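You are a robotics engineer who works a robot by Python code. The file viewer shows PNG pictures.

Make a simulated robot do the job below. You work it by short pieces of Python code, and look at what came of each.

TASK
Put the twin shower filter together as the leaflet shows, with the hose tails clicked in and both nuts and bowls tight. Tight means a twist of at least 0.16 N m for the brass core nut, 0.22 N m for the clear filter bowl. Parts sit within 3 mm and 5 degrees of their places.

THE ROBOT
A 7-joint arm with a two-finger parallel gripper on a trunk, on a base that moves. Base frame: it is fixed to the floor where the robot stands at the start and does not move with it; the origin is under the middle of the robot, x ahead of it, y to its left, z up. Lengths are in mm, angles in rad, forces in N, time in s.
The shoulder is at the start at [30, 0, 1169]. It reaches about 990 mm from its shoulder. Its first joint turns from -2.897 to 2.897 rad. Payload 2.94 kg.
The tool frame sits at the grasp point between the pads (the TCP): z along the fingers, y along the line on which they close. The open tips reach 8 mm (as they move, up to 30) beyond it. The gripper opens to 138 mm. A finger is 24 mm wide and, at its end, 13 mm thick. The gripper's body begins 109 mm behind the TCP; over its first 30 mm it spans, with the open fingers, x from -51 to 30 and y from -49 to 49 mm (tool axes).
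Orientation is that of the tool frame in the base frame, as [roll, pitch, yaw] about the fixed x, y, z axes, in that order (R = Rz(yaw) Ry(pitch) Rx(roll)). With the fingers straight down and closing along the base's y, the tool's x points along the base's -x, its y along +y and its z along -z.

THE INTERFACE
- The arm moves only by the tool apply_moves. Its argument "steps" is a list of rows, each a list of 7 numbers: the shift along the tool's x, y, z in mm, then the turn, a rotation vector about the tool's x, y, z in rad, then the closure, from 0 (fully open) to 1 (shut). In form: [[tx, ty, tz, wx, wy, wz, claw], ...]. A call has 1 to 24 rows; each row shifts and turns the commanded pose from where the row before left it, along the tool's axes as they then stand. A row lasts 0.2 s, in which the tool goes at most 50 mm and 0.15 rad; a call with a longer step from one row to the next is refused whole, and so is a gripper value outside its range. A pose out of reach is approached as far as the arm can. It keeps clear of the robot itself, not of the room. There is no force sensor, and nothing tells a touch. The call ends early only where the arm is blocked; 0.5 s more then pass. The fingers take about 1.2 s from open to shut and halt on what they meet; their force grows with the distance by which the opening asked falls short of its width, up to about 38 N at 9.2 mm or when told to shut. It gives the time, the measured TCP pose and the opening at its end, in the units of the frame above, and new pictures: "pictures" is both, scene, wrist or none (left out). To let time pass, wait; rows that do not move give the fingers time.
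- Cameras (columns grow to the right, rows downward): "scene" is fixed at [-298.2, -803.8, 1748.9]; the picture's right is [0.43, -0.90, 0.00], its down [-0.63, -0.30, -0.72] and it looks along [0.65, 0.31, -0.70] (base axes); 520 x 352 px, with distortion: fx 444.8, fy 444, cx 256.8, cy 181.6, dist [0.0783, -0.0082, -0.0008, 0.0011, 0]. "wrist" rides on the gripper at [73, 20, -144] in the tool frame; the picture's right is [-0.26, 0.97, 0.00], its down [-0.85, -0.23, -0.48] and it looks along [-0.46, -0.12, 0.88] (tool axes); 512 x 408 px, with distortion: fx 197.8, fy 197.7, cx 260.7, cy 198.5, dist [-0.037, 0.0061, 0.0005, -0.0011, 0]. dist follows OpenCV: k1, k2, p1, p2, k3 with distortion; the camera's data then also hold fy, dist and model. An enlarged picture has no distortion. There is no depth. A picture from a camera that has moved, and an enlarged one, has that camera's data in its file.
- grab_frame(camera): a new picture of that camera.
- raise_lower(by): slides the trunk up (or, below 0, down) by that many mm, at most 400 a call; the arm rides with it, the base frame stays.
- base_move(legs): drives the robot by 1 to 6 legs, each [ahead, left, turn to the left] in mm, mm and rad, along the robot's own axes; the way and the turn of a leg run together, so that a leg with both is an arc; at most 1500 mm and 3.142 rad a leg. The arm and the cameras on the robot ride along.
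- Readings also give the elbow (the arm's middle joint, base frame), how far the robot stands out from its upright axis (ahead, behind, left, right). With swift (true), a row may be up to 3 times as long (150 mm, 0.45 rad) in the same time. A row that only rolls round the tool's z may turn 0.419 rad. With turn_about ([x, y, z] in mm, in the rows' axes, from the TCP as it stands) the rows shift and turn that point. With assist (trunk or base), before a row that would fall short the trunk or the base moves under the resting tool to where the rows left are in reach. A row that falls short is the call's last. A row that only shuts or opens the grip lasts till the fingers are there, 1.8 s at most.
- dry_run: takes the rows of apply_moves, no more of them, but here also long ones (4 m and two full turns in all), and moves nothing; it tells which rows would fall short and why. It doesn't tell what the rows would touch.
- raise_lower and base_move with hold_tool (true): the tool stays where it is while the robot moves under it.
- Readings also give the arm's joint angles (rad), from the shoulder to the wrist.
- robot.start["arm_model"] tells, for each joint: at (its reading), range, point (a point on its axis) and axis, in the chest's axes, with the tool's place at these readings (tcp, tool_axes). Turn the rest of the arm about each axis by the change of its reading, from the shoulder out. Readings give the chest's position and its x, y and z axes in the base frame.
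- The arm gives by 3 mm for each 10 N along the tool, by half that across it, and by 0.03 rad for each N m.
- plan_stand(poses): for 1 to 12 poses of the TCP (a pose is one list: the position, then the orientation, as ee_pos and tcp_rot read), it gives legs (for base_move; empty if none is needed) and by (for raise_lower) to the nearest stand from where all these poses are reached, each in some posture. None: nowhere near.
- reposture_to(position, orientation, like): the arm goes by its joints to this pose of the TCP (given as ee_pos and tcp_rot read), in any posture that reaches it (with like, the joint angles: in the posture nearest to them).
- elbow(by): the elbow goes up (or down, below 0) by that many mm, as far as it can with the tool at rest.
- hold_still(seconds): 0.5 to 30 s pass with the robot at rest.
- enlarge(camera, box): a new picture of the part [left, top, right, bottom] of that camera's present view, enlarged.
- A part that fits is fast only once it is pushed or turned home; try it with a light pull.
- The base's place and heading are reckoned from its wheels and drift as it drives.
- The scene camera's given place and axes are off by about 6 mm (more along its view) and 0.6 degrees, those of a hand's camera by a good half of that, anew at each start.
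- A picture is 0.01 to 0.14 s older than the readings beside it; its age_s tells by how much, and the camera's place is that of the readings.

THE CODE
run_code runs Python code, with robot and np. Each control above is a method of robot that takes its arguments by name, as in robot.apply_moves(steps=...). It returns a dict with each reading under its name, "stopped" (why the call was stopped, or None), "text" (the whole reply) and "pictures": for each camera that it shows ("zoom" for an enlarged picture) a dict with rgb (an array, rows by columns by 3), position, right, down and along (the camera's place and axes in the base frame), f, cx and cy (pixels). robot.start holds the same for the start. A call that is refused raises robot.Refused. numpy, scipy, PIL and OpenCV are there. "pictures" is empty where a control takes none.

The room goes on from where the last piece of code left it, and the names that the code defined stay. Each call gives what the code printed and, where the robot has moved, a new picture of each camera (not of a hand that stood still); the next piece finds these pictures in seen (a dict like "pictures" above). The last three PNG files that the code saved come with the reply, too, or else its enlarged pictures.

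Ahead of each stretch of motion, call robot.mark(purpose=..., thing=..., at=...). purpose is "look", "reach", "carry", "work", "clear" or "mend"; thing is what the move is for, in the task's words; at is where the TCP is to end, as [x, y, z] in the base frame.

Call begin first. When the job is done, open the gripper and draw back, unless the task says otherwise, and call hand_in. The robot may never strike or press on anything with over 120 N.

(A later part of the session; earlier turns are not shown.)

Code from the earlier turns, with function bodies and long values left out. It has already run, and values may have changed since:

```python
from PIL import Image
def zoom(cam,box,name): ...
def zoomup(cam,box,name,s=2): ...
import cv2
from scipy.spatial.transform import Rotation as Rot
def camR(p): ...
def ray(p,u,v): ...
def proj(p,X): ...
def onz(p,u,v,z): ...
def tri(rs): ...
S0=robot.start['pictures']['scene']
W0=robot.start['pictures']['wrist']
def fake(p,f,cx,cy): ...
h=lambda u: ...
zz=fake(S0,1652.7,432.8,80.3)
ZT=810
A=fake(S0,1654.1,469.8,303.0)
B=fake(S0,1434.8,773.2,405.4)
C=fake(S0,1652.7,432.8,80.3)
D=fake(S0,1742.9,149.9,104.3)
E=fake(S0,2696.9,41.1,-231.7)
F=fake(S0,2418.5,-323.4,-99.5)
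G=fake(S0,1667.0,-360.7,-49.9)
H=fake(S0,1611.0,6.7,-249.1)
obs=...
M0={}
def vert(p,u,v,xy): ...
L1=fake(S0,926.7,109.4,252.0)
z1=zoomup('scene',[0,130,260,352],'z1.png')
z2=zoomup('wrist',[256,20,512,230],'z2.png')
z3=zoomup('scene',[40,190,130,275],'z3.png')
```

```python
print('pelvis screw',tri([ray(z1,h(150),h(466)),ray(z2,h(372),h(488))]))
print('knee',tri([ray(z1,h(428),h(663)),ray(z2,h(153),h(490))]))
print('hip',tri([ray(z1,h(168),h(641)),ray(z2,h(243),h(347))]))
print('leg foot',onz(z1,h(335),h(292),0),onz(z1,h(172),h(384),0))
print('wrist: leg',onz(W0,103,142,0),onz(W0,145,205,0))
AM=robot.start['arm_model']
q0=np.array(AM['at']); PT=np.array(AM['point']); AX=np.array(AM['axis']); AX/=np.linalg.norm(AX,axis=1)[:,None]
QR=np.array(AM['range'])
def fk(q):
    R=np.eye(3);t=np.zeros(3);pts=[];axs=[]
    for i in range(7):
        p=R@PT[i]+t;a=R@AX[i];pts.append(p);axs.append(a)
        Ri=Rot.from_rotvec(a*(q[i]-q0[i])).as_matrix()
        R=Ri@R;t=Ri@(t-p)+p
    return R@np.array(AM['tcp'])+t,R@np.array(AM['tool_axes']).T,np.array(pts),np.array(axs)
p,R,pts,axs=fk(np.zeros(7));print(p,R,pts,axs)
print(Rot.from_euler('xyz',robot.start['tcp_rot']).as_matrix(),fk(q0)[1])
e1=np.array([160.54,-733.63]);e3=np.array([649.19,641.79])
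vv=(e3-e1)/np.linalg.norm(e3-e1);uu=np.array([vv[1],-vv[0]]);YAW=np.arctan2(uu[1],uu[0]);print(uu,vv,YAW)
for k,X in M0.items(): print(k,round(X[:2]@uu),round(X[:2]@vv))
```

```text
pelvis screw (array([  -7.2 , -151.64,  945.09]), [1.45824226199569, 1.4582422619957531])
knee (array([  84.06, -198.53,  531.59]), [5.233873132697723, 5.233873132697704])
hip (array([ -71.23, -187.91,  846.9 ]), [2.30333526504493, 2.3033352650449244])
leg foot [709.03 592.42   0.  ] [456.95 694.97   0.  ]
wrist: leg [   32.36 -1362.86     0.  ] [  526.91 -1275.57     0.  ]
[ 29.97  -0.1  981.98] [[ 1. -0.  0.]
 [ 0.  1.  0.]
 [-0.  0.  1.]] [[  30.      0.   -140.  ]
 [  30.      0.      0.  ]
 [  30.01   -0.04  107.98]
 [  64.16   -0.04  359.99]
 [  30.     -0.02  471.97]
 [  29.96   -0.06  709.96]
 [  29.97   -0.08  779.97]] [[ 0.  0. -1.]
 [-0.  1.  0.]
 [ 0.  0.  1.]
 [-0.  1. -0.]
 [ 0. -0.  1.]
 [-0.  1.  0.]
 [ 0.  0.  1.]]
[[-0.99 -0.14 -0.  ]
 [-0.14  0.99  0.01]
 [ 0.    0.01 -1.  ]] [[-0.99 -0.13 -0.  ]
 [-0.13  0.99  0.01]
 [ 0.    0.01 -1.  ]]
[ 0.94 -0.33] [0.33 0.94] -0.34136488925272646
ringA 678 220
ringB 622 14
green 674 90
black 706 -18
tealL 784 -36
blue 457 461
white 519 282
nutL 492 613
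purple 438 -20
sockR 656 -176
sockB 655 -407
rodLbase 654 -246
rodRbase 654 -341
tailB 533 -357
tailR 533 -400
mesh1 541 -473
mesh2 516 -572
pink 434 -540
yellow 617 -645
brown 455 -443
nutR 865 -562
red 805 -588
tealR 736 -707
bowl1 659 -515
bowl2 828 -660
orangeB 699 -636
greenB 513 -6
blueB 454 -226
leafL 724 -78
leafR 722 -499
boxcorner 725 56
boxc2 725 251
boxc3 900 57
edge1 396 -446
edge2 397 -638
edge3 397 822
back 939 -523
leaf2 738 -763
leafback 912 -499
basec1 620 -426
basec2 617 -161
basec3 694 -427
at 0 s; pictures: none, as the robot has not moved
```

```python
def Rdown(yaw,tilt=0.):
    # yaw=0: tool x toward -u (robot side), closing along v ; tilt>0: fingers point away from tool +x side
    R=Rot.from_euler('z',YAW+yaw).as_matrix()@np.diag([-1.,1,-1])
    return R@Rot.from_euler('y',-tilt).as_matrix()
def pose6(p,R): return [float(x) for x in p]+[float(x) for x in Rot.from_matrix(R).as_euler('xyz')]
def ps(names,dz=20):
    r=robot.plan_stand(poses=[pose6([M0[n][0],M0[n][1],M0[n][2]+dz],Rdown(0)) for n in names]); print(names,r['text'])
ps(['nutR'])
ps(['nutR','bowl2','rodLbase'])
ps(['ringA','ringB','rodLbase','rodRbase','tealL','tealR','white','green','yellow','pink','red','blue'])
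ps(['ringA','ringB','rodLbase','rodRbase'])
ps(['nutL','rodLbase'])
ps(['nutL','nutR'])
```

```text
['nutR'] legs: [[300.0, -450.0, 0.0]]
by: -300.0
['nutR', 'bowl2', 'rodLbase'] legs: [[300.0, -450.0, 0.0]]
by: -300.0
['ringA', 'ringB', 'rodLbase', 'rodRbase', 'tealL', 'tealR', 'white', 'green', 'yellow', 'pink', 'red', 'blue'] legs: [[375.0, -300.0, 0.0]]
by: -300.0
['ringA', 'ringB', 'rodLbase', 'rodRbase'] legs: [[150.0, -75.0, 0.0]]
by: 0.0
['nutL', 'rodLbase'] legs: [[225.0, 0.0, 0.0]]
by: 0.0
['nutL', 'nutR'] legs: None
by: None
at 0 s; pictures: scene, wrist
```

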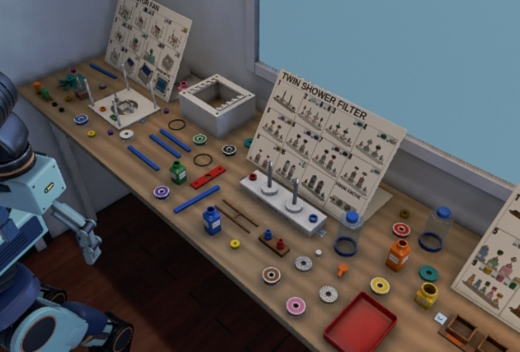

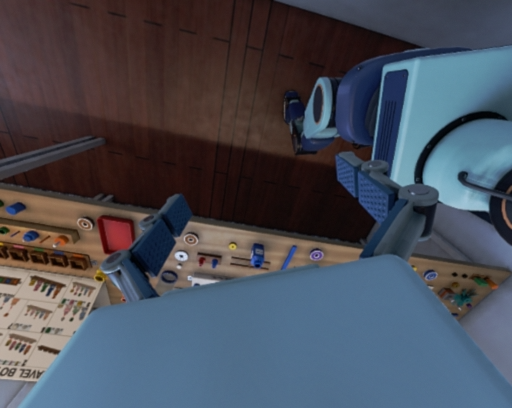

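```python
cur_p=np.array(robot.start['ee_pos']);cur_R=Rot.from_euler('xyz',robot.start['tcp_rot']).as_matrix()
def longrows(wps,p=None,R=None,claw=0.):
    p=cur_p.copy() if p is None else p;R=cur_R.copy() if R is None else R;rows=[]
    for P,Q in wps:
        P=np.array(P,float)
        rows.append([*map(float,R.T@(P-p)),*map(float,Rot.from_matrix(R.T@Q).as_rotvec()),claw]);p,R=P,Q
    return rows
R0=np.diag([-1.,1,-1])
wps=[([350,-250,1100],R0),([450,0,850],R0)]+[([x,0,850],R0) for x in range(500,800,20)]
print(robot.dry_run(steps=longrows(wps))['text'])
wps=[([350,-250,1100],R0),([450,0,720],R0)]+[([x,0,720],R0) for x in range(400,40,-20)]
print(robot.dry_run(steps=longrows(wps))['text'])
```

```text
would fall short: row 16, 17 (row 16: the arm is stretched; short by 18.0 mm and 0.0 rad; no clear posture reaches the last pose from here; it does with the base 100.0 mm ahead and 0.0 to the left; it does with the tool turned by [0.0, -0.524, 0.0] rad about the base axes; with assist the robot looks for a place from which the rows are in reach)
would fall short: row 12, 13, 14, 15, 16, 17, 18, 19, 20 (row 12: joint 4 at its end (1 is at the shoulder); short by 11.0 mm and 0.0 rad; no clear posture reaches the last pose from here; it does with the base -141.0 mm ahead and 141.0 to the left; with assist the robot looks for a place from which the rows are in reach)
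at 0 s; pictures: scene, wrist
```

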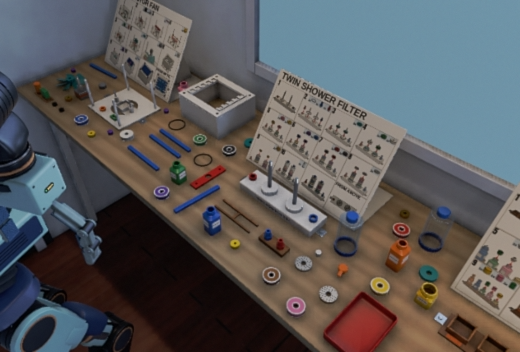

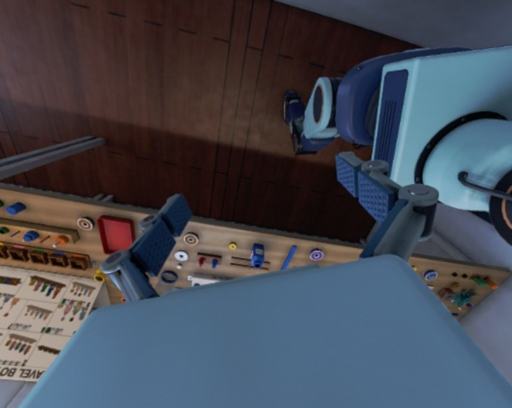

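```python
Rt=R0@Rot.from_euler('y',0.6).as_matrix();print(Rt[:,2])
for y in (0,-170):
  for z in (900,800,700,550):
    wps=[([350,-250,1100],R0),([400,y,z],Rt)]+[([x,y,z],Rt) for x in range(300,-21,-20)]
    print(y,z,robot.dry_run(steps=longrows(wps,claw=1.))['text'][:220])
```

```text
[-0.56  0.   -0.83]
0 900 would fall short: row 12, 13, 14, 15, 16, 17, 18, 19 (row 12: joint 4 at its end (1 is at the shoulder); short by 20.0 mm and 0.0 rad; the last pose is in reach with the trunk moved by -350.0 mm; with assist the robot lo
0 800 would fall short: row 13, 14, 15, 16, 17, 18, 19 (row 13: the arm would meet the robot's body; short by 16.0 mm and 0.0 rad; no clear posture reaches the last pose from here; it does with the base -141.0 mm ahead and 141
0 700 would fall short: row 10, 11, 12, 13, 14, 15, 16, 17, 18, 19 (row 10: the arm would meet the robot's body; short by 10.0 mm and 0.0 rad; no clear posture reaches the last pose from here; it does with the base -200.0 mm a
0 550 would fall short: row 7, 8, 9, 10, 11, 12, 13, 14, 15, 16, 17, 18, 19 (row 7: the arm would meet the robot's body; short by 5.0 mm and 0.0 rad; no clear posture reaches the last pose from here; it does with the base 0.0 
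-170 900 would fall short: row 13, 14, 15, 16, 17, 18, 19 (row 13: the arm would meet the robot's body; short by 17.0 mm and 0.0 rad; the last pose is in reach with the trunk moved by -250.0 mm; with assist the robot looks for a 
-170 800 would fall short: row 13, 14, 15, 16, 17, 18, 19 (row 13: the arm would meet the robot's body; short by 15.0 mm and 0.0 rad; the last pose is in reach with the trunk moved by -350.0 mm; with assist the robot looks for a 
-170 700 would fall short: row 10, 11, 12, 13, 14, 15, 16, 17, 18, 19 (row 10: the arm would meet the robot's body; short by 10.0 mm and 0.0 rad; no clear posture reaches the last pose from here; it does with the base 0.0 mm ahea
-170 550 would fall short: row 7, 8, 9, 10, 11, 12, 13, 14, 15, 16, 17, 18, 19 (row 7: the arm would meet the robot's body; short by 5.0 mm and 0.0 rad; no clear posture reaches the last pose from here; it does with the base 141.
at 0 s; pictures: scene, wrist
```

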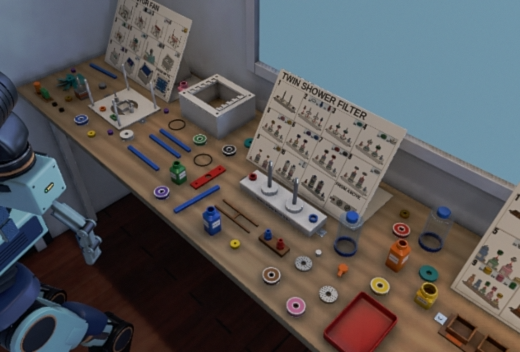

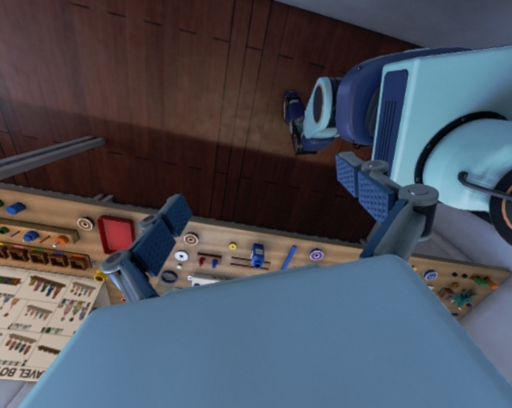

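```python
import pickle,time
U3=np.array([uu[0],uu[1],0.]);V3=np.array([vv[0],vv[1],0.]);Z3=np.array([0,0,1.])
def B_(u,v,z): return u*U3+v*V3+z*Z3
def uvz(X): X=np.array(X,float); return np.array([X@U3,X@V3,X[2]])
class St: pass
st=St(); st.log=[]
def upd(r):
    st.r=r; st.p=np.array(r['ee_pos'],float); st.R=Rot.from_euler('xyz',r['tcp_rot']).as_matrix(); st.open=r['opening']; st.q=np.array(r['joint angles']); st.t=r['time_s']
    st.base=r['robot x, y, heading']
    if r.get('stopped'): print('STOPPED:',r['stopped'])
upd(robot.start); st.claw=0.
def arc_leg(target_xy,target_h):
    x,y,hd=st.base; th=target_h-hd
    d=Rot.from_euler('z',-hd).as_matrix()[:2,:2]@(np.array(target_xy[:2])-[x,y])
    if abs(th)>1e-4:
        V=np.array([[np.sin(th)/th,-(1-np.cos(th))/th],[(1-np.cos(th))/th,np.sin(th)/th]]); d=np.linalg.solve(V,d)
    return [float(d[0]),float(d[1]),float(th)]
leg=arc_leg(B_(212,-218,0),YAW);print(leg)
robot.mark(purpose='reach',thing='O-ring',at=[float(x) for x in M0['ringA']+[0,0,20]])
r=robot.base_move(legs=[leg]);upd(r);print(r['text']);print(uvz([*st.base[:2],0]),uvz(st.p))
```

```text
[168.04239873180046, -251.10625969656994, -0.34236488925272646]
time_s: 2.7
ee_pos: [-10.9, -568.0, 1159.7]
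tcp_rot: [3.128, -0.004, 2.93]
opening: 137.9
joint angles: [0.185, -0.576, -1.152, 2.077, -0.534, 1.368, -1.276]
elbow: [-23.4, -224.0, 1477.3]
trunk travel left (down, up): [-389.0, 65.0]
robot x, y, heading: [125.6, -278.4, -0.346]
stands out: [283.0, 283.0, 283.0, 412.0]
chest position: [123.4, -279.2, 1168.2]
chest axes: [[0.9411, -0.338, 0.0001], [0.338, 0.9411, 0.0004], [-0.0002, -0.0004, 1.0]]
[ 211.55 -220.29    0.  ] [ 179.88 -538.87 1159.7 ]
at 3 s; pictures: scene, wrist
```

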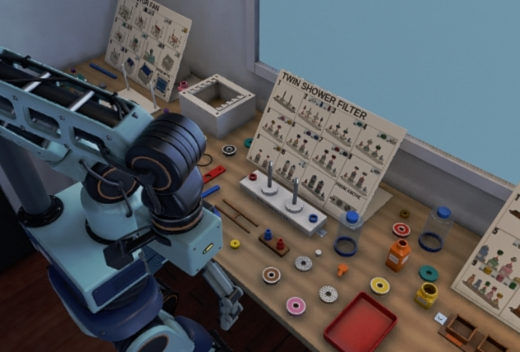

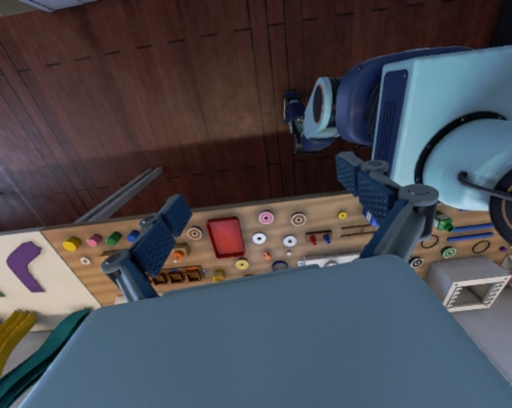

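```python
from scipy.spatial.transform import Slerp
st.cp=st.p.copy(); st.cR=st.R.copy()
def claw_of(op): return float(np.clip(1-op/138.,0,1))
def plan_path(wps,v=45.,w=0.14,blend=40.,ease=True,acc=18.,vend=None):
    """wps: list of (p,R,claw) ; returns dense list of (p,R,claw) per row, corners rounded"""
    P=[st.cp.copy()]+[np.array(x[0],float) for x in wps]; Rs=[st.cR.copy()]+[x[1] for x in wps]; Cs=[st.claw]+[x[2] for x in wps]
    n=len(P)-1
    seg=[max(np.linalg.norm(P[i+1]-P[i]),Rot.from_matrix(Rs[i].T@Rs[i+1]).magnitude()*v/w,1e-3) for i in range(n)]
    S=np.r_[0,np.cumsum(seg)]
    def lin(s):
        i=min(max(np.searchsorted(S,s,side='right')-1,0),n-1); f=(s-S[i])/seg[i]
        return P[i]+f*(P[i+1]-P[i]), Rs[i]@Rot.from_rotvec(f*Rot.from_matrix(Rs[i].T@Rs[i+1]).as_rotvec()).as_matrix(), Cs[i]+f*(Cs[i+1]-Cs[i])
    bl=blend if isinstance(blend,(list,tuple)) else [blend]*(n-1)
    def at(s):
        p,R,c=lin(s)
        for i in range(1,n):
            b=min(bl[i-1],seg[i-1]*0.5,seg[i]*0.5)
            if b>0 and abs(s-S[i])<b:
                t=(s-S[i]+b)/(2*b); a=lin(S[i]-b)[0]; e=lin(S[i]+b)[0]
                p=(1-t)**2*a+2*t*(1-t)*P[i]+t*t*e
        return p,R,c
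    L=S[-1]; ve=acc*0.5 if vend is None else vend
    for N in range(1,200):
        sp=np.array([min(v,acc*(k+0.7),ve+acc*(N-1-k)*(0.7 if vend is None else 0.45)) for k in range(N)]) if ease else np.full(N,v)
        if sp.sum()>=L-1e-9: break
    ss=np.cumsum(sp*L/sp.sum())
    return [at(min(s,L)) for s in ss]
def rows_of(path):
    p,R=st.cp,st.cR;rows=[]
    for P,Q,c in path:
        rows.append([*map(float,R.T@(P-p)),*map(float,Rot.from_matrix(R.T@Q).as_rotvec()),float(np.clip(c,0,1))]);p,R=P,Q
    return rows
def err():
    return st.p-st.cp, Rot.from_matrix(st.R@st.cR.T).as_rotvec()
def run_path(path,quiet=False):
    for i in range(0,len(path),24):
        part=path[i:i+24]
        r=robot.apply_moves(steps=rows_of(part)); upd(r)
        st.cp,st.cR,st.claw=part[-1][0].copy(),part[-1][1].copy(),part[-1][2]
        st.log.append((st.t,st.cp.copy(),st.cR.copy(),st.claw,st.p.copy(),st.R.copy(),st.open,st.q.copy()))
        if r.get('stopped'):
            print(r['text']); raise RuntimeError('stopped')
    if not quiet: status()
def status():
    e,a=err(); print('t',st.t,'uvz',uvz(st.p),'err(uvz)',uvz(e),'roterr mrad',uvz(a)*1000,'open',st.open,'q',st.q)
def go(wps,dry=False,quiet=False,**kw):
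    path=plan_path(wps,**kw)
    if dry:
        print(len(path),'rows',robot.dry_run(steps=rows_of(path[:24] if len(path)<=24 else [path[int(round(i))] for i in np.linspace(0,len(path)-1,24)]))['text']); return
    run_path(path,quiet)
def mark(purpose,thing,at): robot.mark(purpose=purpose,thing=thing,at=[float(x) for x in at])
PICS=[]
def snap(box=None,cam='wrist',name=None,s=2):
    if box is None: r=robot.grab_frame(camera=cam); p=r['pictures'][cam]
    else: r=robot.enlarge(camera=cam,box=[int(round(b)) for b in box]); p=r['pictures']['zoom']
    p=dict(p); p['cam']=cam; p['tp']=st.p.copy(); p['tR']=st.R.copy(); p['t']=st.t; p['open']=st.open; p['id']=len(PICS); PICS.append(p)
    if name: show(p,name,s)
    return p
def show(p,name,s=2):
    im=Image.fromarray(p['rgb']); im.resize((im.width*s,im.height*s),Image.LANCZOS).save(name)
wp1=[(B_(400,-520,1130),Rdown(0.0),0.1),(B_(590,-370,1040),Rdown(-0.3),0.2)]
go(wp1,dry=True,blend=120)
go(wp1,blend=120)
print(st.r['text'])
p=snap(name='a.png')
```

```text
14 rows every row is in reach
t 6.4 uvz [ 588.73 -368.79 1041.  ] err(uvz) [-1.27  1.21  1.  ] roterr mrad [ 0.27 -1.13 -2.23] open 110.2 q [-0.31  0.23 -0.78  2.12  0.21  0.87 -0.3 ]
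time_s: 6.4
ee_pos: [431.3, -544.6, 1041.0]
tcp_rot: [3.141, 0.001, 2.498]
opening: 110.2
joint angles: [-0.312, 0.227, -0.784, 2.121, 0.209, 0.867, -0.297]
elbow: [253.3, -315.9, 1512.5]
joints allow a turn about the tool's z of: [4.189, -2.793]
trunk travel left (down, up): [-389.0, 65.0]
robot x, y, heading: [125.6, -278.1, -0.344]
stands out: [434.0, 283.0, 283.0, 283.0]
chest position: [123.7, -278.5, 1169.7]
chest axes: [[0.9412, -0.3378, 0.0], [0.3378, 0.9412, 0.0], [0.0, 0.0, 1.0]]
at 6 s; pictures: scene, wrist, a.png
```

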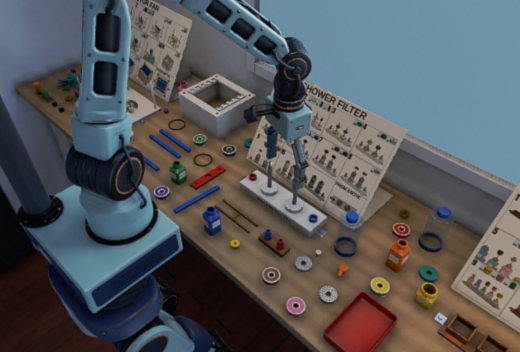

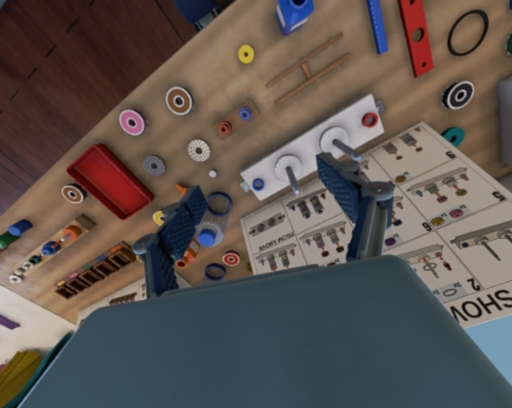

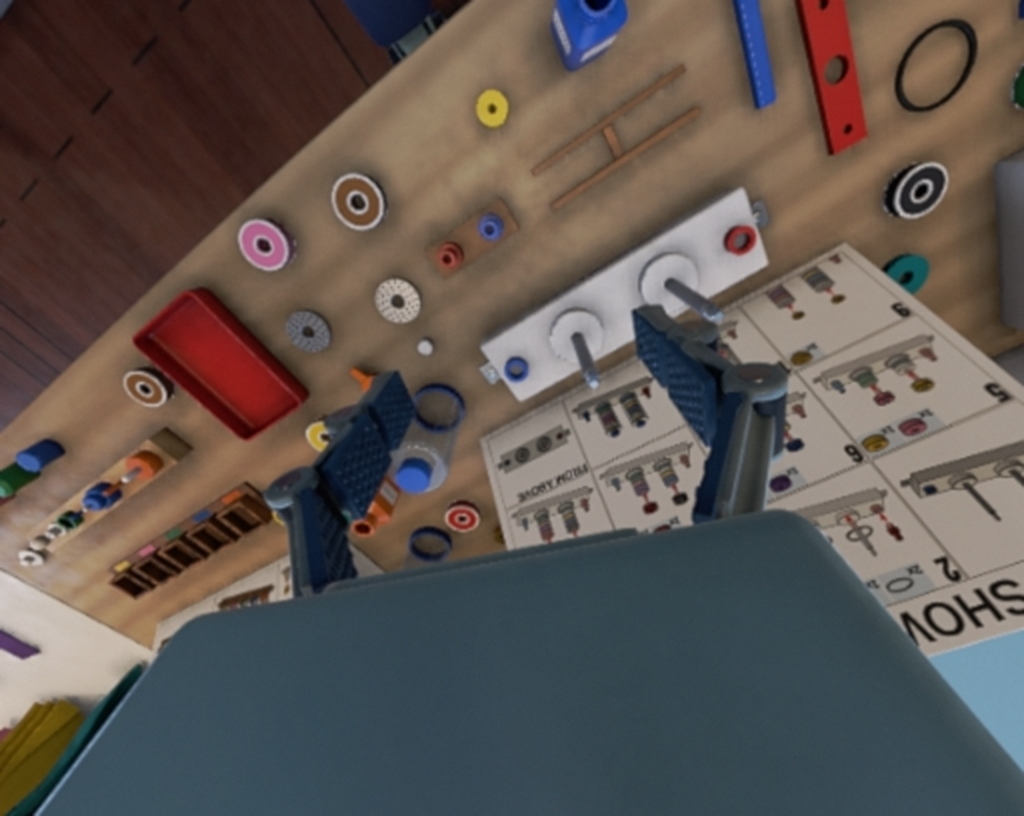

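```python
def wcam():
    return snap()
def box_at(p,X,w=100):
    u,v=proj(p,X)[0]; hh=w*0.8
    l=np.clip(u-w/2,0,512-w); t=np.clip(v-hh/2,0,408-hh)
    return [l,t,l+w,t+hh]
def visible(p,X,m=8):
    c=(np.array(X)-p['position'])@camR(p)
    if c[2]<20 or np.hypot(c[0],c[1])/c[2]>1.7: return False
    u,v=proj(p,X)[0]
    return m<u<512-m and m<v<305-(u-100)*0.17
M=dict((k,v.copy()) for k,v in M0.items())
SH={}
def survey(names,w=100,tag=None):
    full=snap(); out={'full':full}
    for n in names:
        if visible(full,M[n]):
            ww=w
            if 'rod' in n: X=M[n]+[0,0,50]
            else: X=M[n]
            d=np.linalg.norm(X-full['position']); ww=int(np.clip(200*(130 if ('rod' in n or 'ring' in n) else 100)/d,86,260))
            out[n]=snap(box_at(full,X,ww))
    SH[tag if tag is not None else len(SH)]=out
    return out
def sheet(pl,name,cols=4,w=384,labels=None):
    from PIL import ImageDraw
    hh=int(w*0.8);rows=(len(pl)+cols-1)//cols
    im=Image.new('RGB',(cols*w,rows*hh))
    for i,p in enumerate(pl):
        a=p['rgb'] if isinstance(p,dict) else p
        t=Image.fromarray(a).resize((w,int(w*a.shape[0]/a.shape[1])),Image.LANCZOS)
        if labels: ImageDraw.Draw(t).text((4,4),str(labels[i]),fill=(255,255,0))
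        im.paste(t,((i%cols)*w,(i//cols)*hh))
    im.save(name)
o=survey(['sockR','sockB','rodLbase','rodRbase','tailB','tailR','mesh1','mesh2','pink','brown','black','ringB','red','tealL','bowl1','bowl2','nutR','yellow'],tag='s1')
ks=[k for k in o if k!='full'];sheet([o[k] for k in ks],'a.png',labels=ks)
# fingers
o['fL']=snap([130,170,240,290]);o['fR']=snap([300,140,410,260])
sheet([o['fL'],o['fR']],'b.png',cols=2,w=768)
sc=snap([250,95,330,185],cam='scene',name='c.png');o['scene']=sc
```

```text
at 6 s; pictures: a.png, b.png, c.png
```

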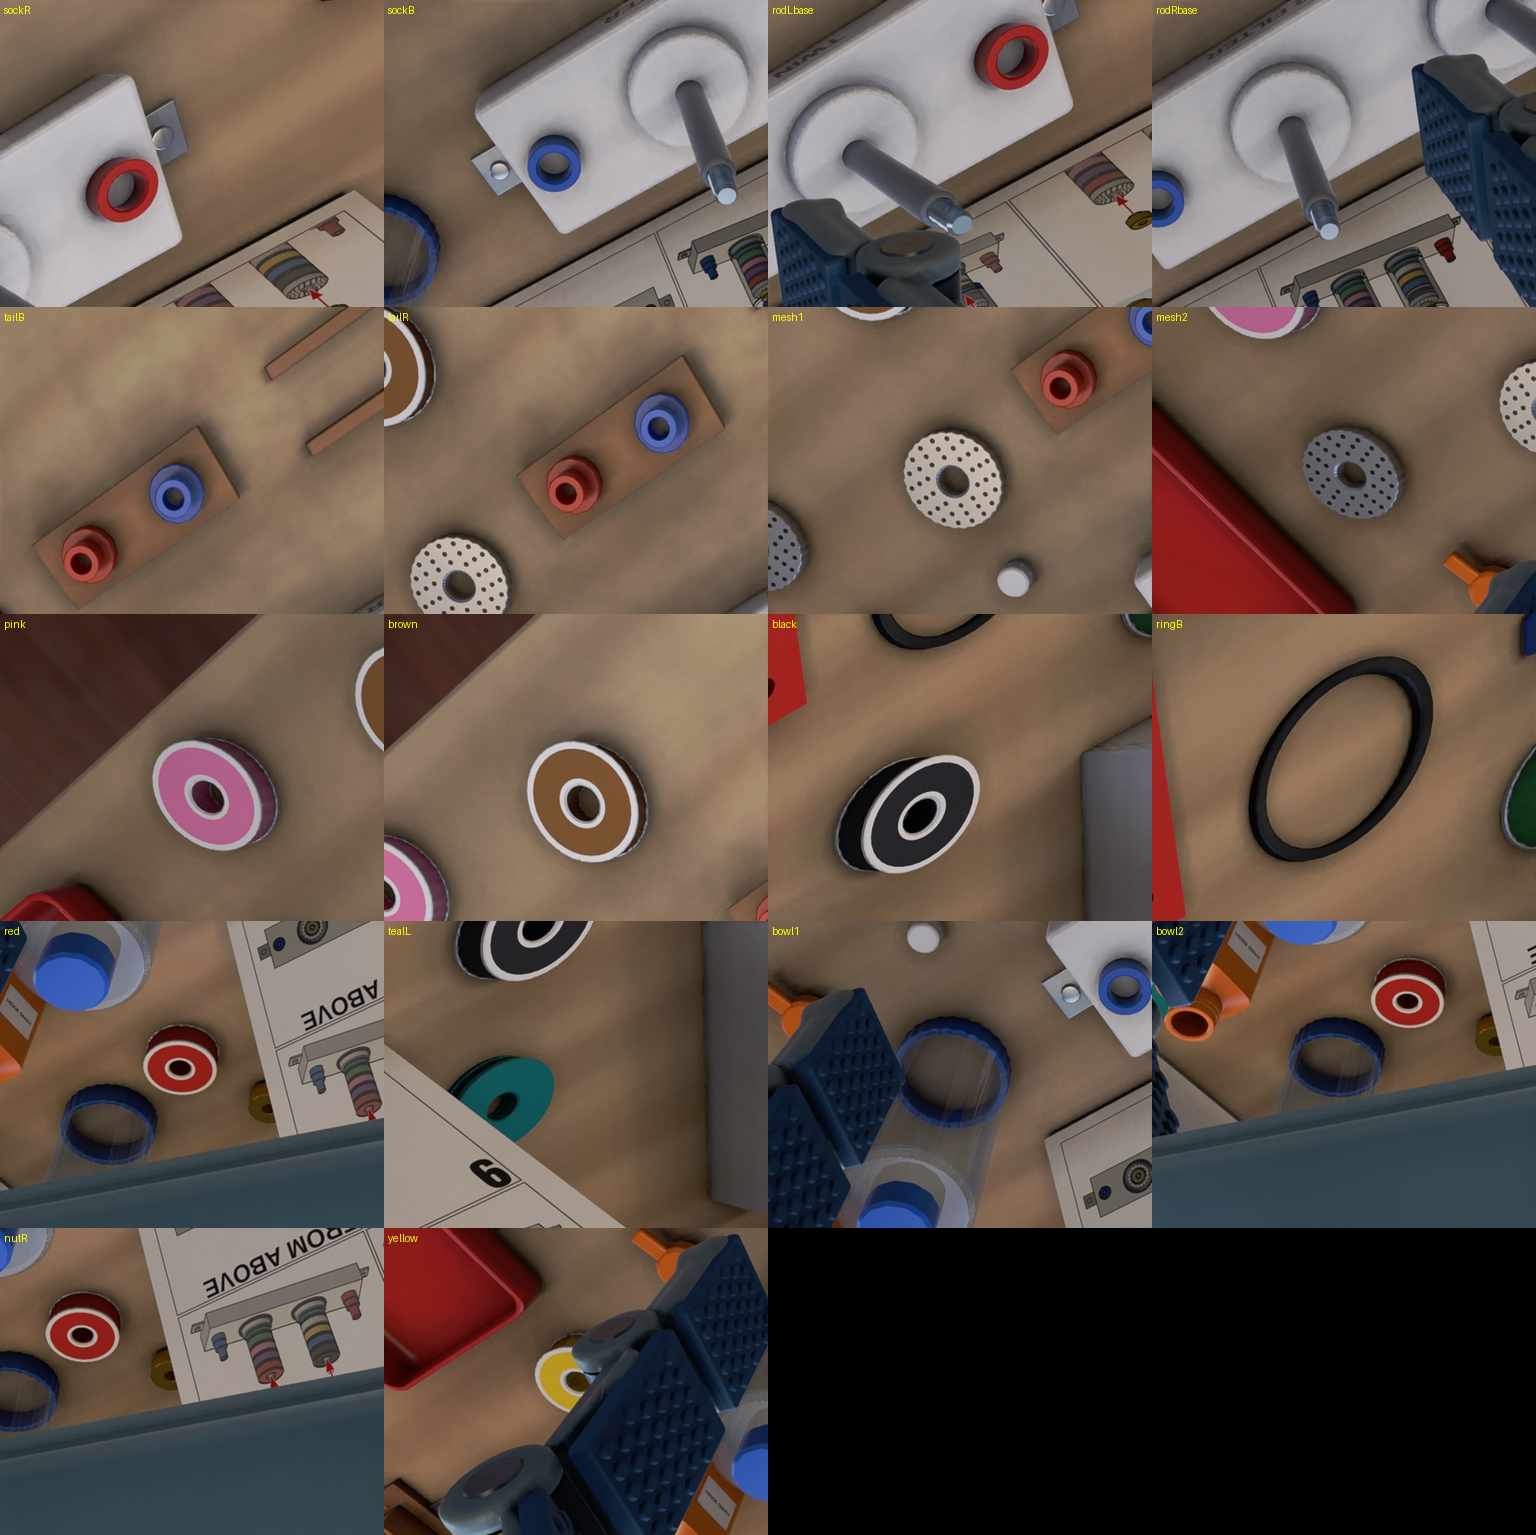

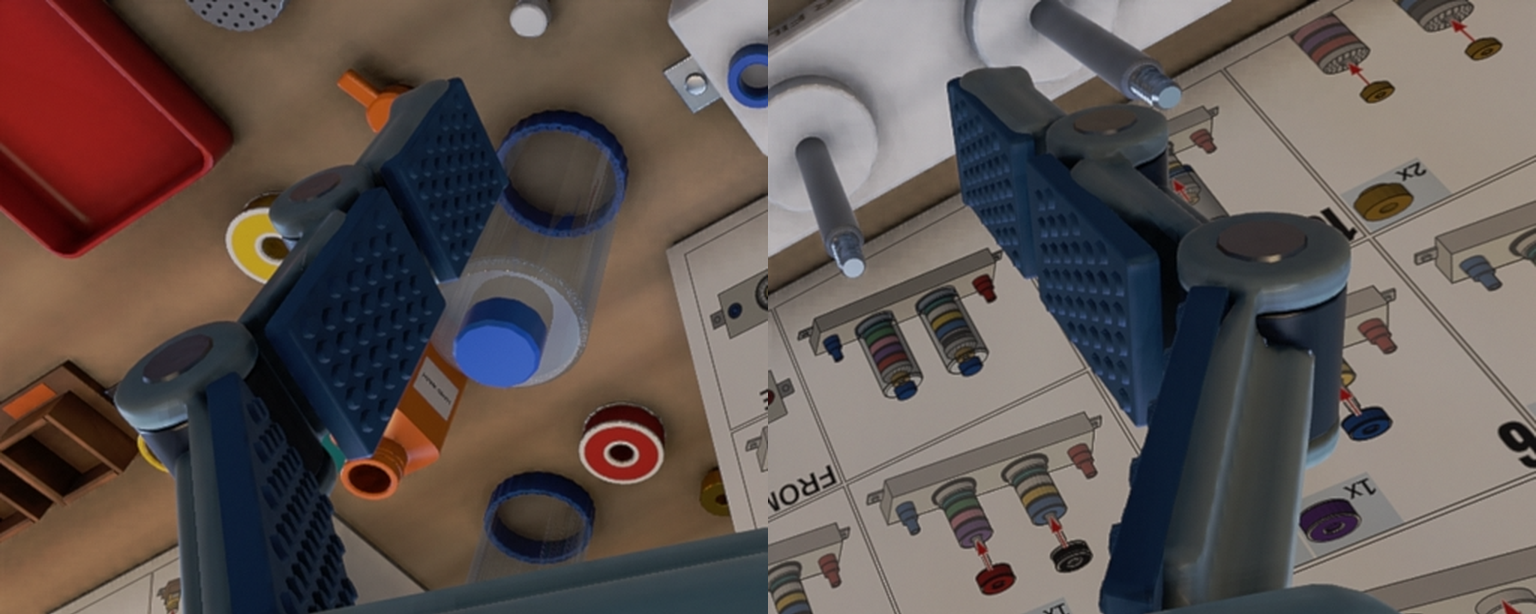

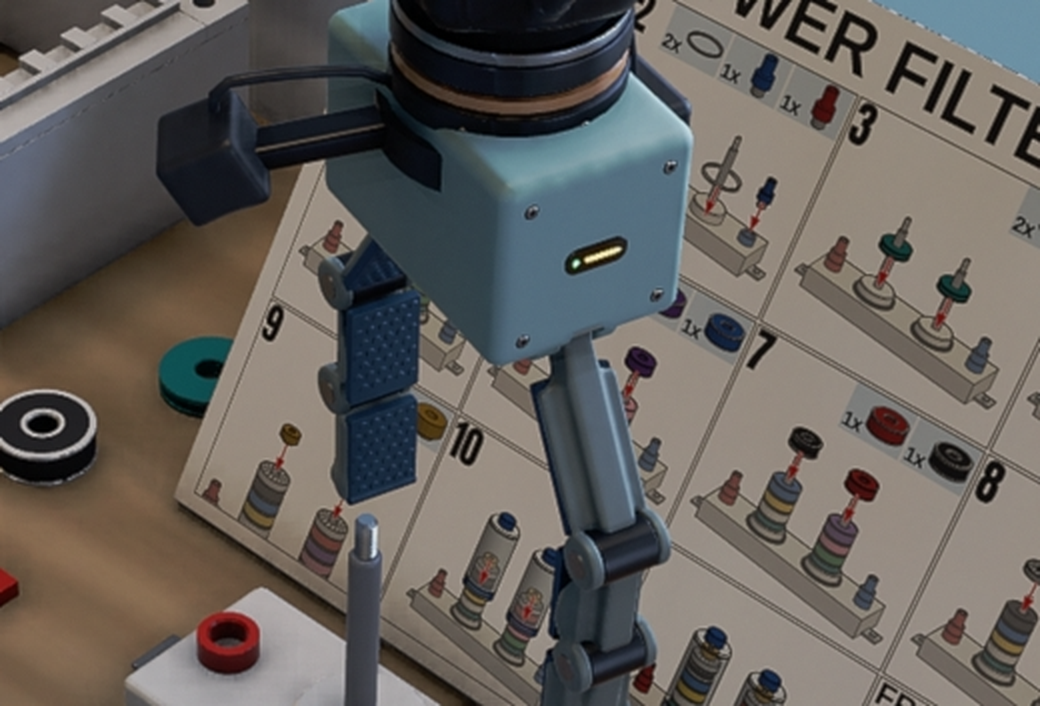

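```python
go([(B_(612,-165,1005),Rdown(0.1),claw_of(76))])
o=survey(['sockR','sockB','rodLbase','rodRbase','tailB','tailR','mesh1','brown','black','ringB','ringA','green','purple','tealL','bowl1','white'],tag='s2')
ks=[k for k in o if k!='full'];sheet([o[k] for k in ks],'a.png',labels=ks)
o['fL']=snap([165,170,251,239]);o['fR']=snap([285,140,371,209])
sheet([o['fL'],o['fR']],'b.png',cols=2,w=768)
show(o['full'],'c.png')
```

```text
t 8.6 uvz [ 612.27 -164.41 1005.6 ] err(uvz) [0.27 0.59 0.6 ] roterr mrad [-2.17 -4.24  2.77] open 76.4 q [-0.62  0.25 -0.52  2.17  0.18  0.75 -0.12]
at 9 s; pictures: scene, wrist, a.png, b.png, c.png
```

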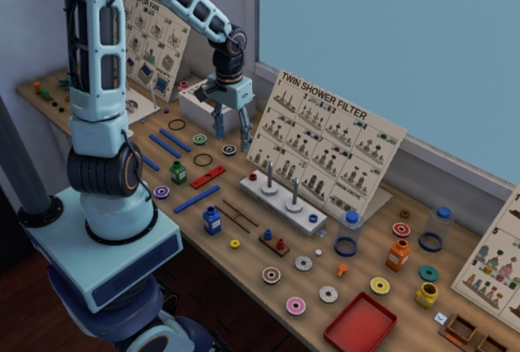

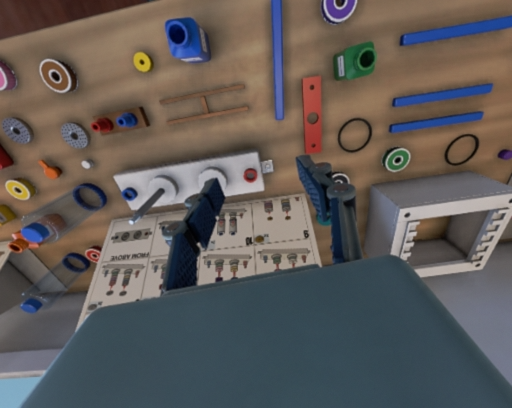

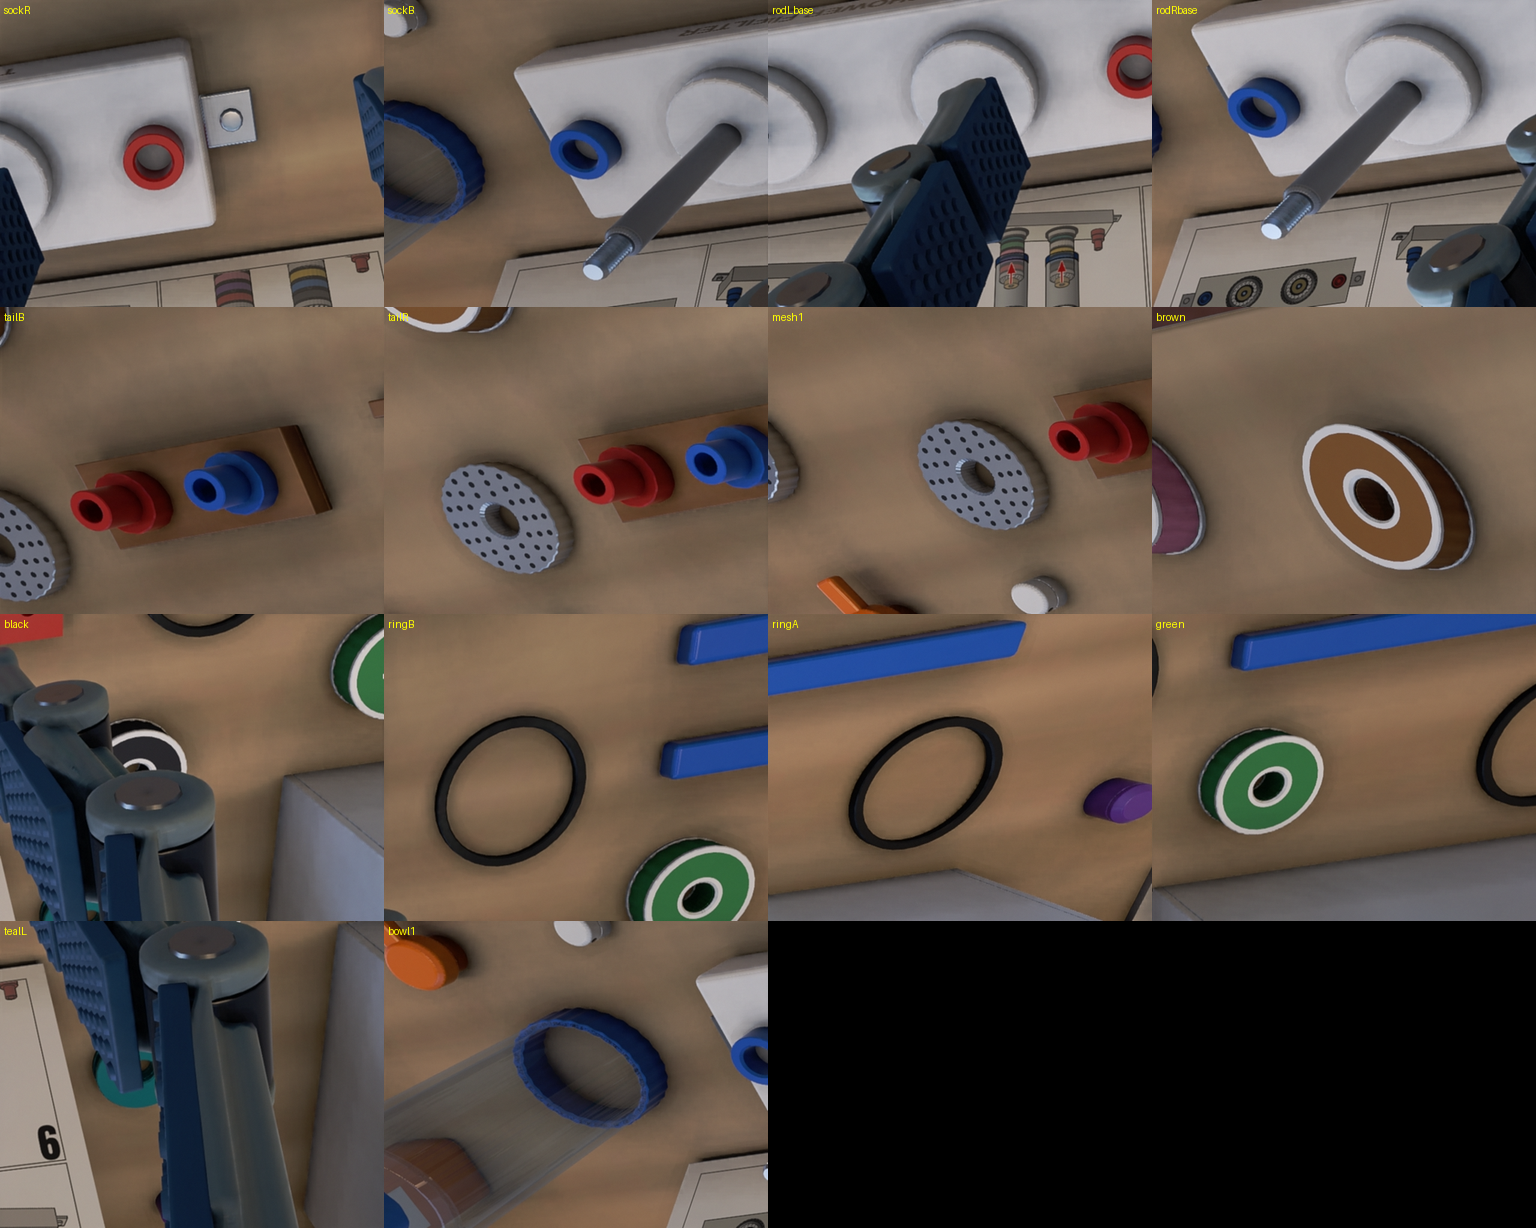

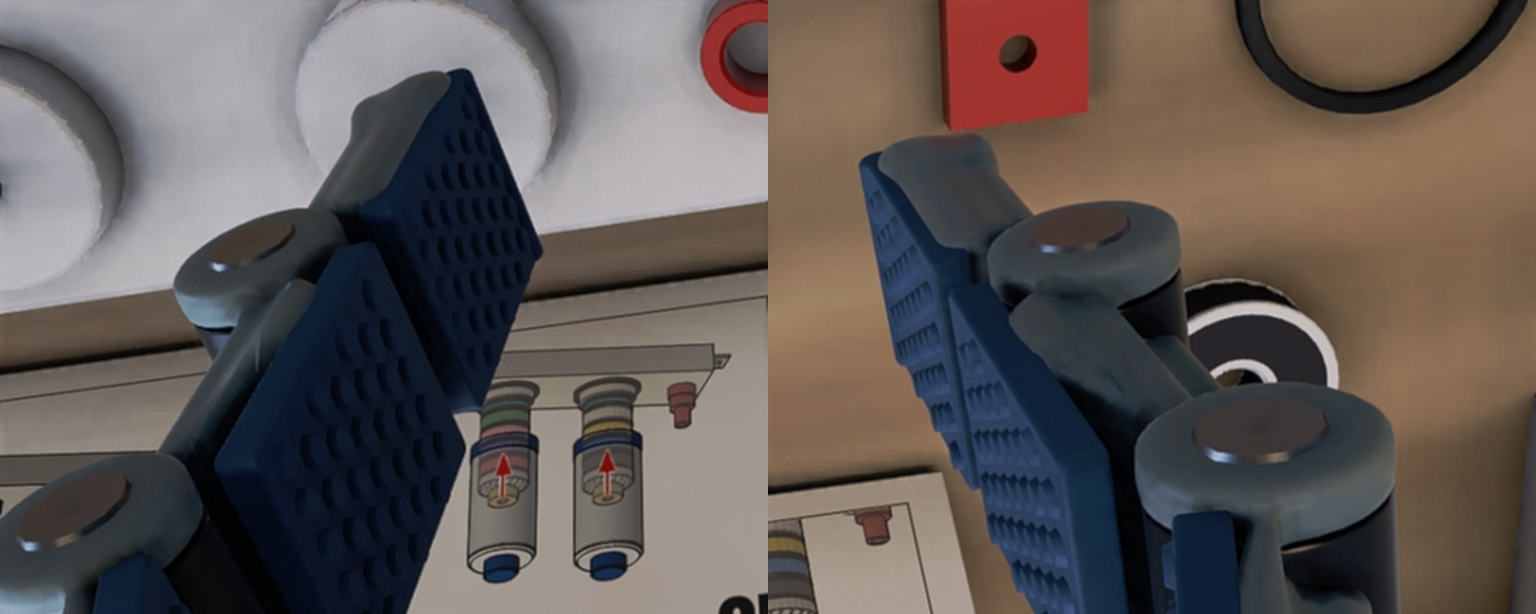

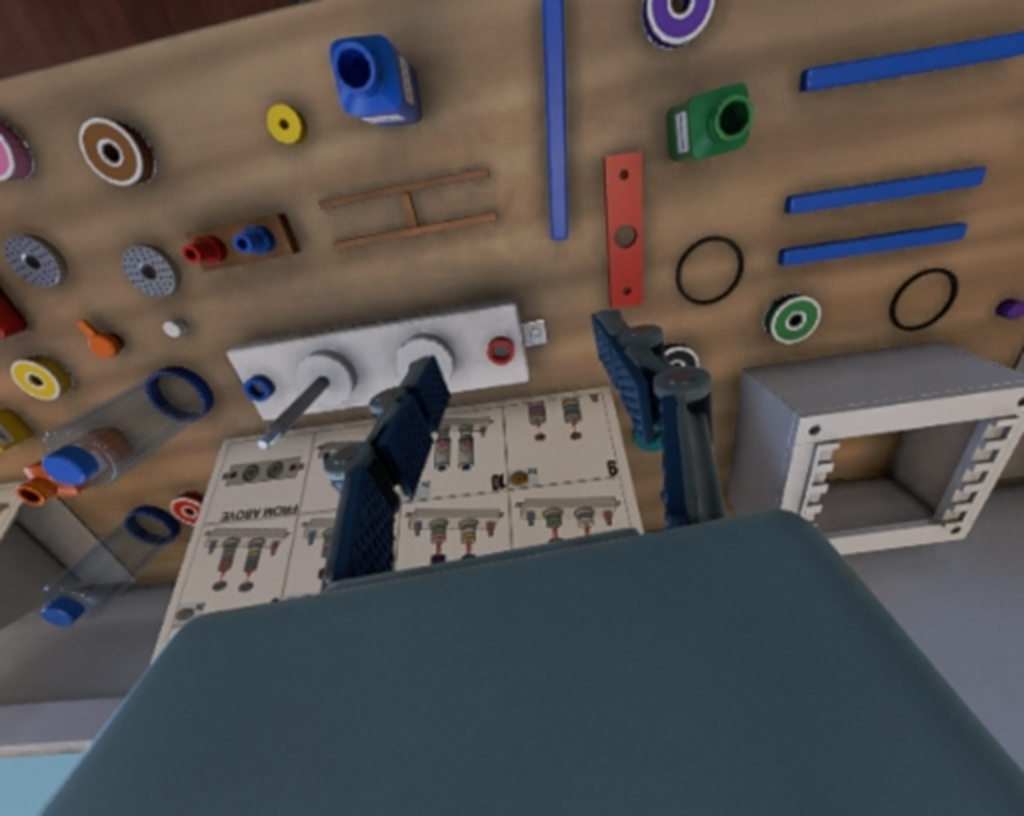

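```python
from scipy import ndimage, optimize
CAL=dict(dt=np.zeros(3),dr=np.zeros(3))   # wrist camera correction in tool axes
def cal(p,dt=None,dr=None):
    if p.get('cam')!='wrist': return p
    dt=CAL['dt'] if dt is None else dt; dr=CAL['dr'] if dr is None else dr
    q=dict(p); T=p['tR']; Rc=T@Rot.from_rotvec(dr).as_matrix()@T.T@camR(p)
    q['right'],q['down'],q['along']=Rc.T; q['position']=np.array(p['position'])+T@dt; q['cam']='cal'
    return q
def samp(p,X):
    uv=proj(p,X.reshape(-1,3)); im=p['rgb'].astype(float)
    out=np.stack([ndimage.map_coordinates(im[...,c],[uv[:,1],uv[:,0]],order=1,mode='constant',cval=np.nan) for c in range(3)],-1)
    return out.reshape(X.shape[:-1]+(3,))
def rect(p,c,half=40,res=0.16):
    g=np.arange(-half,half,res); X=np.array(c)[None,None]-g[:,None,None]*U3-g[None,:,None]*V3
    return np.nan_to_num(samp(cal(p),X)).astype(np.uint8)
def fitc(p,c,r,sr=2.0,sign=0,chan=None,ang=None,it=3,fixr=False,N=120,tol=0.25):
    """horizontal circle at height c[2]; sign=+1: value rises outward. ang: (a0,a1) deg from +u toward +v"""
    pc=cal(p); c=np.array(c,float).copy()
    a=np.linspace(0,2*np.pi,N,endpoint=False) if ang is None else np.radians(np.linspace(ang[0],ang[1],N))
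    D=np.cos(a)[:,None]*U3+np.sin(a)[:,None]*V3
    for k in range(it):
        s=sr if k==0 else max(sr*0.5**k,0.7); rr=r+np.arange(-s-0.5,s+0.5,0.05)
        I=samp(pc,c+D[:,None]*rr[None,:,None])
        if chan is None and sign==0:
            g=np.linalg.norm(ndimage.gaussian_filter1d(I,3,axis=1,order=1),axis=2)
        else:
            J=I.mean(2) if chan is None else chan(I)
            g=ndimage.gaussian_filter1d(J,3,axis=1,order=1); g=np.abs(g) if sign==0 else g*sign
        g=np.nan_to_num(g); g[:,:8]=0; g[:,-8:]=0
        j=g.argmax(1); w=g.max(1); ok=w>0.25*np.percentile(w,70)
        E=(c+D*rr[j][:,None])[ok][:,:2]
        best=None; rng=np.random.default_rng(0)
        def res(x): return np.linalg.norm(E-x[:2],axis=1)-(r if fixr else x[2])
        for _ in range(60):
            i=rng.choice(len(E),3,replace=False); A_=np.c_[2*E[i],np.ones(3)]
            try: x=np.linalg.solve(A_,(E[i]**2).sum(1))
            except Exception: continue
            x=np.array([x[0],x[1],np.sqrt(max(x[2]+x[0]**2+x[1]**2,0))])
            if abs(x[2]-r)>s: continue
            n=(np.abs(res(x))<tol).sum()
            if best is None or n>best[0]: best=(n,x)
        x0=best[1] if best else np.r_[c[:2],r]
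        x=optimize.least_squares(res,x0,loss='cauchy',f_scale=tol*0.5).x
        c[:2]=x[:2]; r=r if fixr else x[2]
    e=res(x); inl=np.abs(e)<tol
    return dict(c=c,r=float(r),n=inl.sum()/N,rms=float(np.sqrt((e[inl]**2).mean())),p=p,px=proj(pc,c)[0],E=np.c_[E[inl],np.full(inl.sum(),c[2])],Epx=proj(pc,np.c_[E[inl],np.full(inl.sum(),c[2])]))
def overlay(p,circs=(),pts=(),s=2,crop=None):
    pc=cal(p); im=cv2.resize(p['rgb'],None,fx=s,fy=s,interpolation=cv2.INTER_CUBIC)
    a=np.linspace(0,2*np.pi,48,endpoint=False)
    for c,r in circs:
        for u,v in proj(pc,np.array(c)+r*np.c_[np.cos(a),np.sin(a),0*a]): cv2.circle(im,(int(round((u+.5)*s-.5)),int(round((v+.5)*s-.5))),1,(0,255,0),-1)
    for X in pts:
        u,v=proj(pc,X)[0]; cv2.drawMarker(im,(int(round((u+.5)*s-.5)),int(round((v+.5)*s-.5))),(255,0,255),cv2.MARKER_CROSS,12,1)
    if crop is not None:
        X,wd=crop; u,v=(proj(pc,X)[0]+.5)*s; w2=wd*p['f']*s/np.dot(np.array(X)-pc['position'],pc['along'])
        im=np.array(Image.fromarray(im).crop((int(u-w2),int(v-w2*.8),int(u+w2),int(v+w2*.8))))
    return im
k_=4/3
g1=dict(sockR=('sockR',122,190),sockB=('sockB',169,166),tipL=('rodLbase',194,225),tipR=('rodRbase',178,231),tailB=('tailB',173,189),tailR=('tailR',182,185),mesh1=('mesh1',185,174),brown=('brown',198,189),ringB=('ringB',189,145))
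g2=dict(sockR=('sockR',153,162),sockB=('sockB',196,153),tipR=('rodRbase',119,231),tailB=('tailB',204,183),tailR=('tailR',209,177),mesh1=('mesh1',207,169),brown=('brown',221,190),ringB=('ringB',126,177))
for k in g2:
    X,e=tri([ray(SH['s1'][g1[k][0]],g1[k][1]*k_,g1[k][2]*k_),ray(SH['s2'][g2[k][0]],g2[k][1]*k_,g2[k][2]*k_)]); M[k]=X
    print(k,uvz(X),np.round(e,2), uvz(M0[k]) if k in M0 else '')
for t in ('s1','s2'):
    p=SH[t]['full']; print(p['tR'].T@(p['position']-p['tp']),(p['tR'].T@camR(p)).T.round(4).tolist())
```

```text
sockR [ 663.6  -193.08  826.42] [0.88 0.88] [ 655.82 -176.42  848.  ]
sockB [ 662.46 -423.58  828.12] [0.56 0.56] [ 655.49 -406.9   848.  ]
tipR [ 663.32 -354.75  929.62] [0.31 0.31] 
tailB [ 540.12 -370.17  834.03] [0.84 0.84] [ 532.98 -356.52  852.  ]
tailR [ 540.15 -414.3   833.99] [0.63 0.63] [ 533.42 -400.35  852.  ]
mesh1 [ 547.42 -487.45  801.36] [0.37 0.37] [ 541.43 -472.68  818.  ]
brown [ 460.82 -457.27  806.87] [0.41 0.41] [ 454.86 -442.97  826.  ]
ringB [629.32  -1.6  795.98] [0.06 0.06] [621.61  14.5  812.  ]
[  70.86   18.08 -144.96] [[-0.2634, 0.9647, 0.0003], [-0.8481, -0.2314, -0.4767], [-0.4598, -0.1259, 0.8791]]
[  73.16   18.43 -144.14] [[-0.2618, 0.9651, -0.0003], [-0.8487, -0.2304, -0.4761], [-0.4597, -0.1244, 0.8794]]
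at 9 s; pictures: none, as the robot has not moved
```

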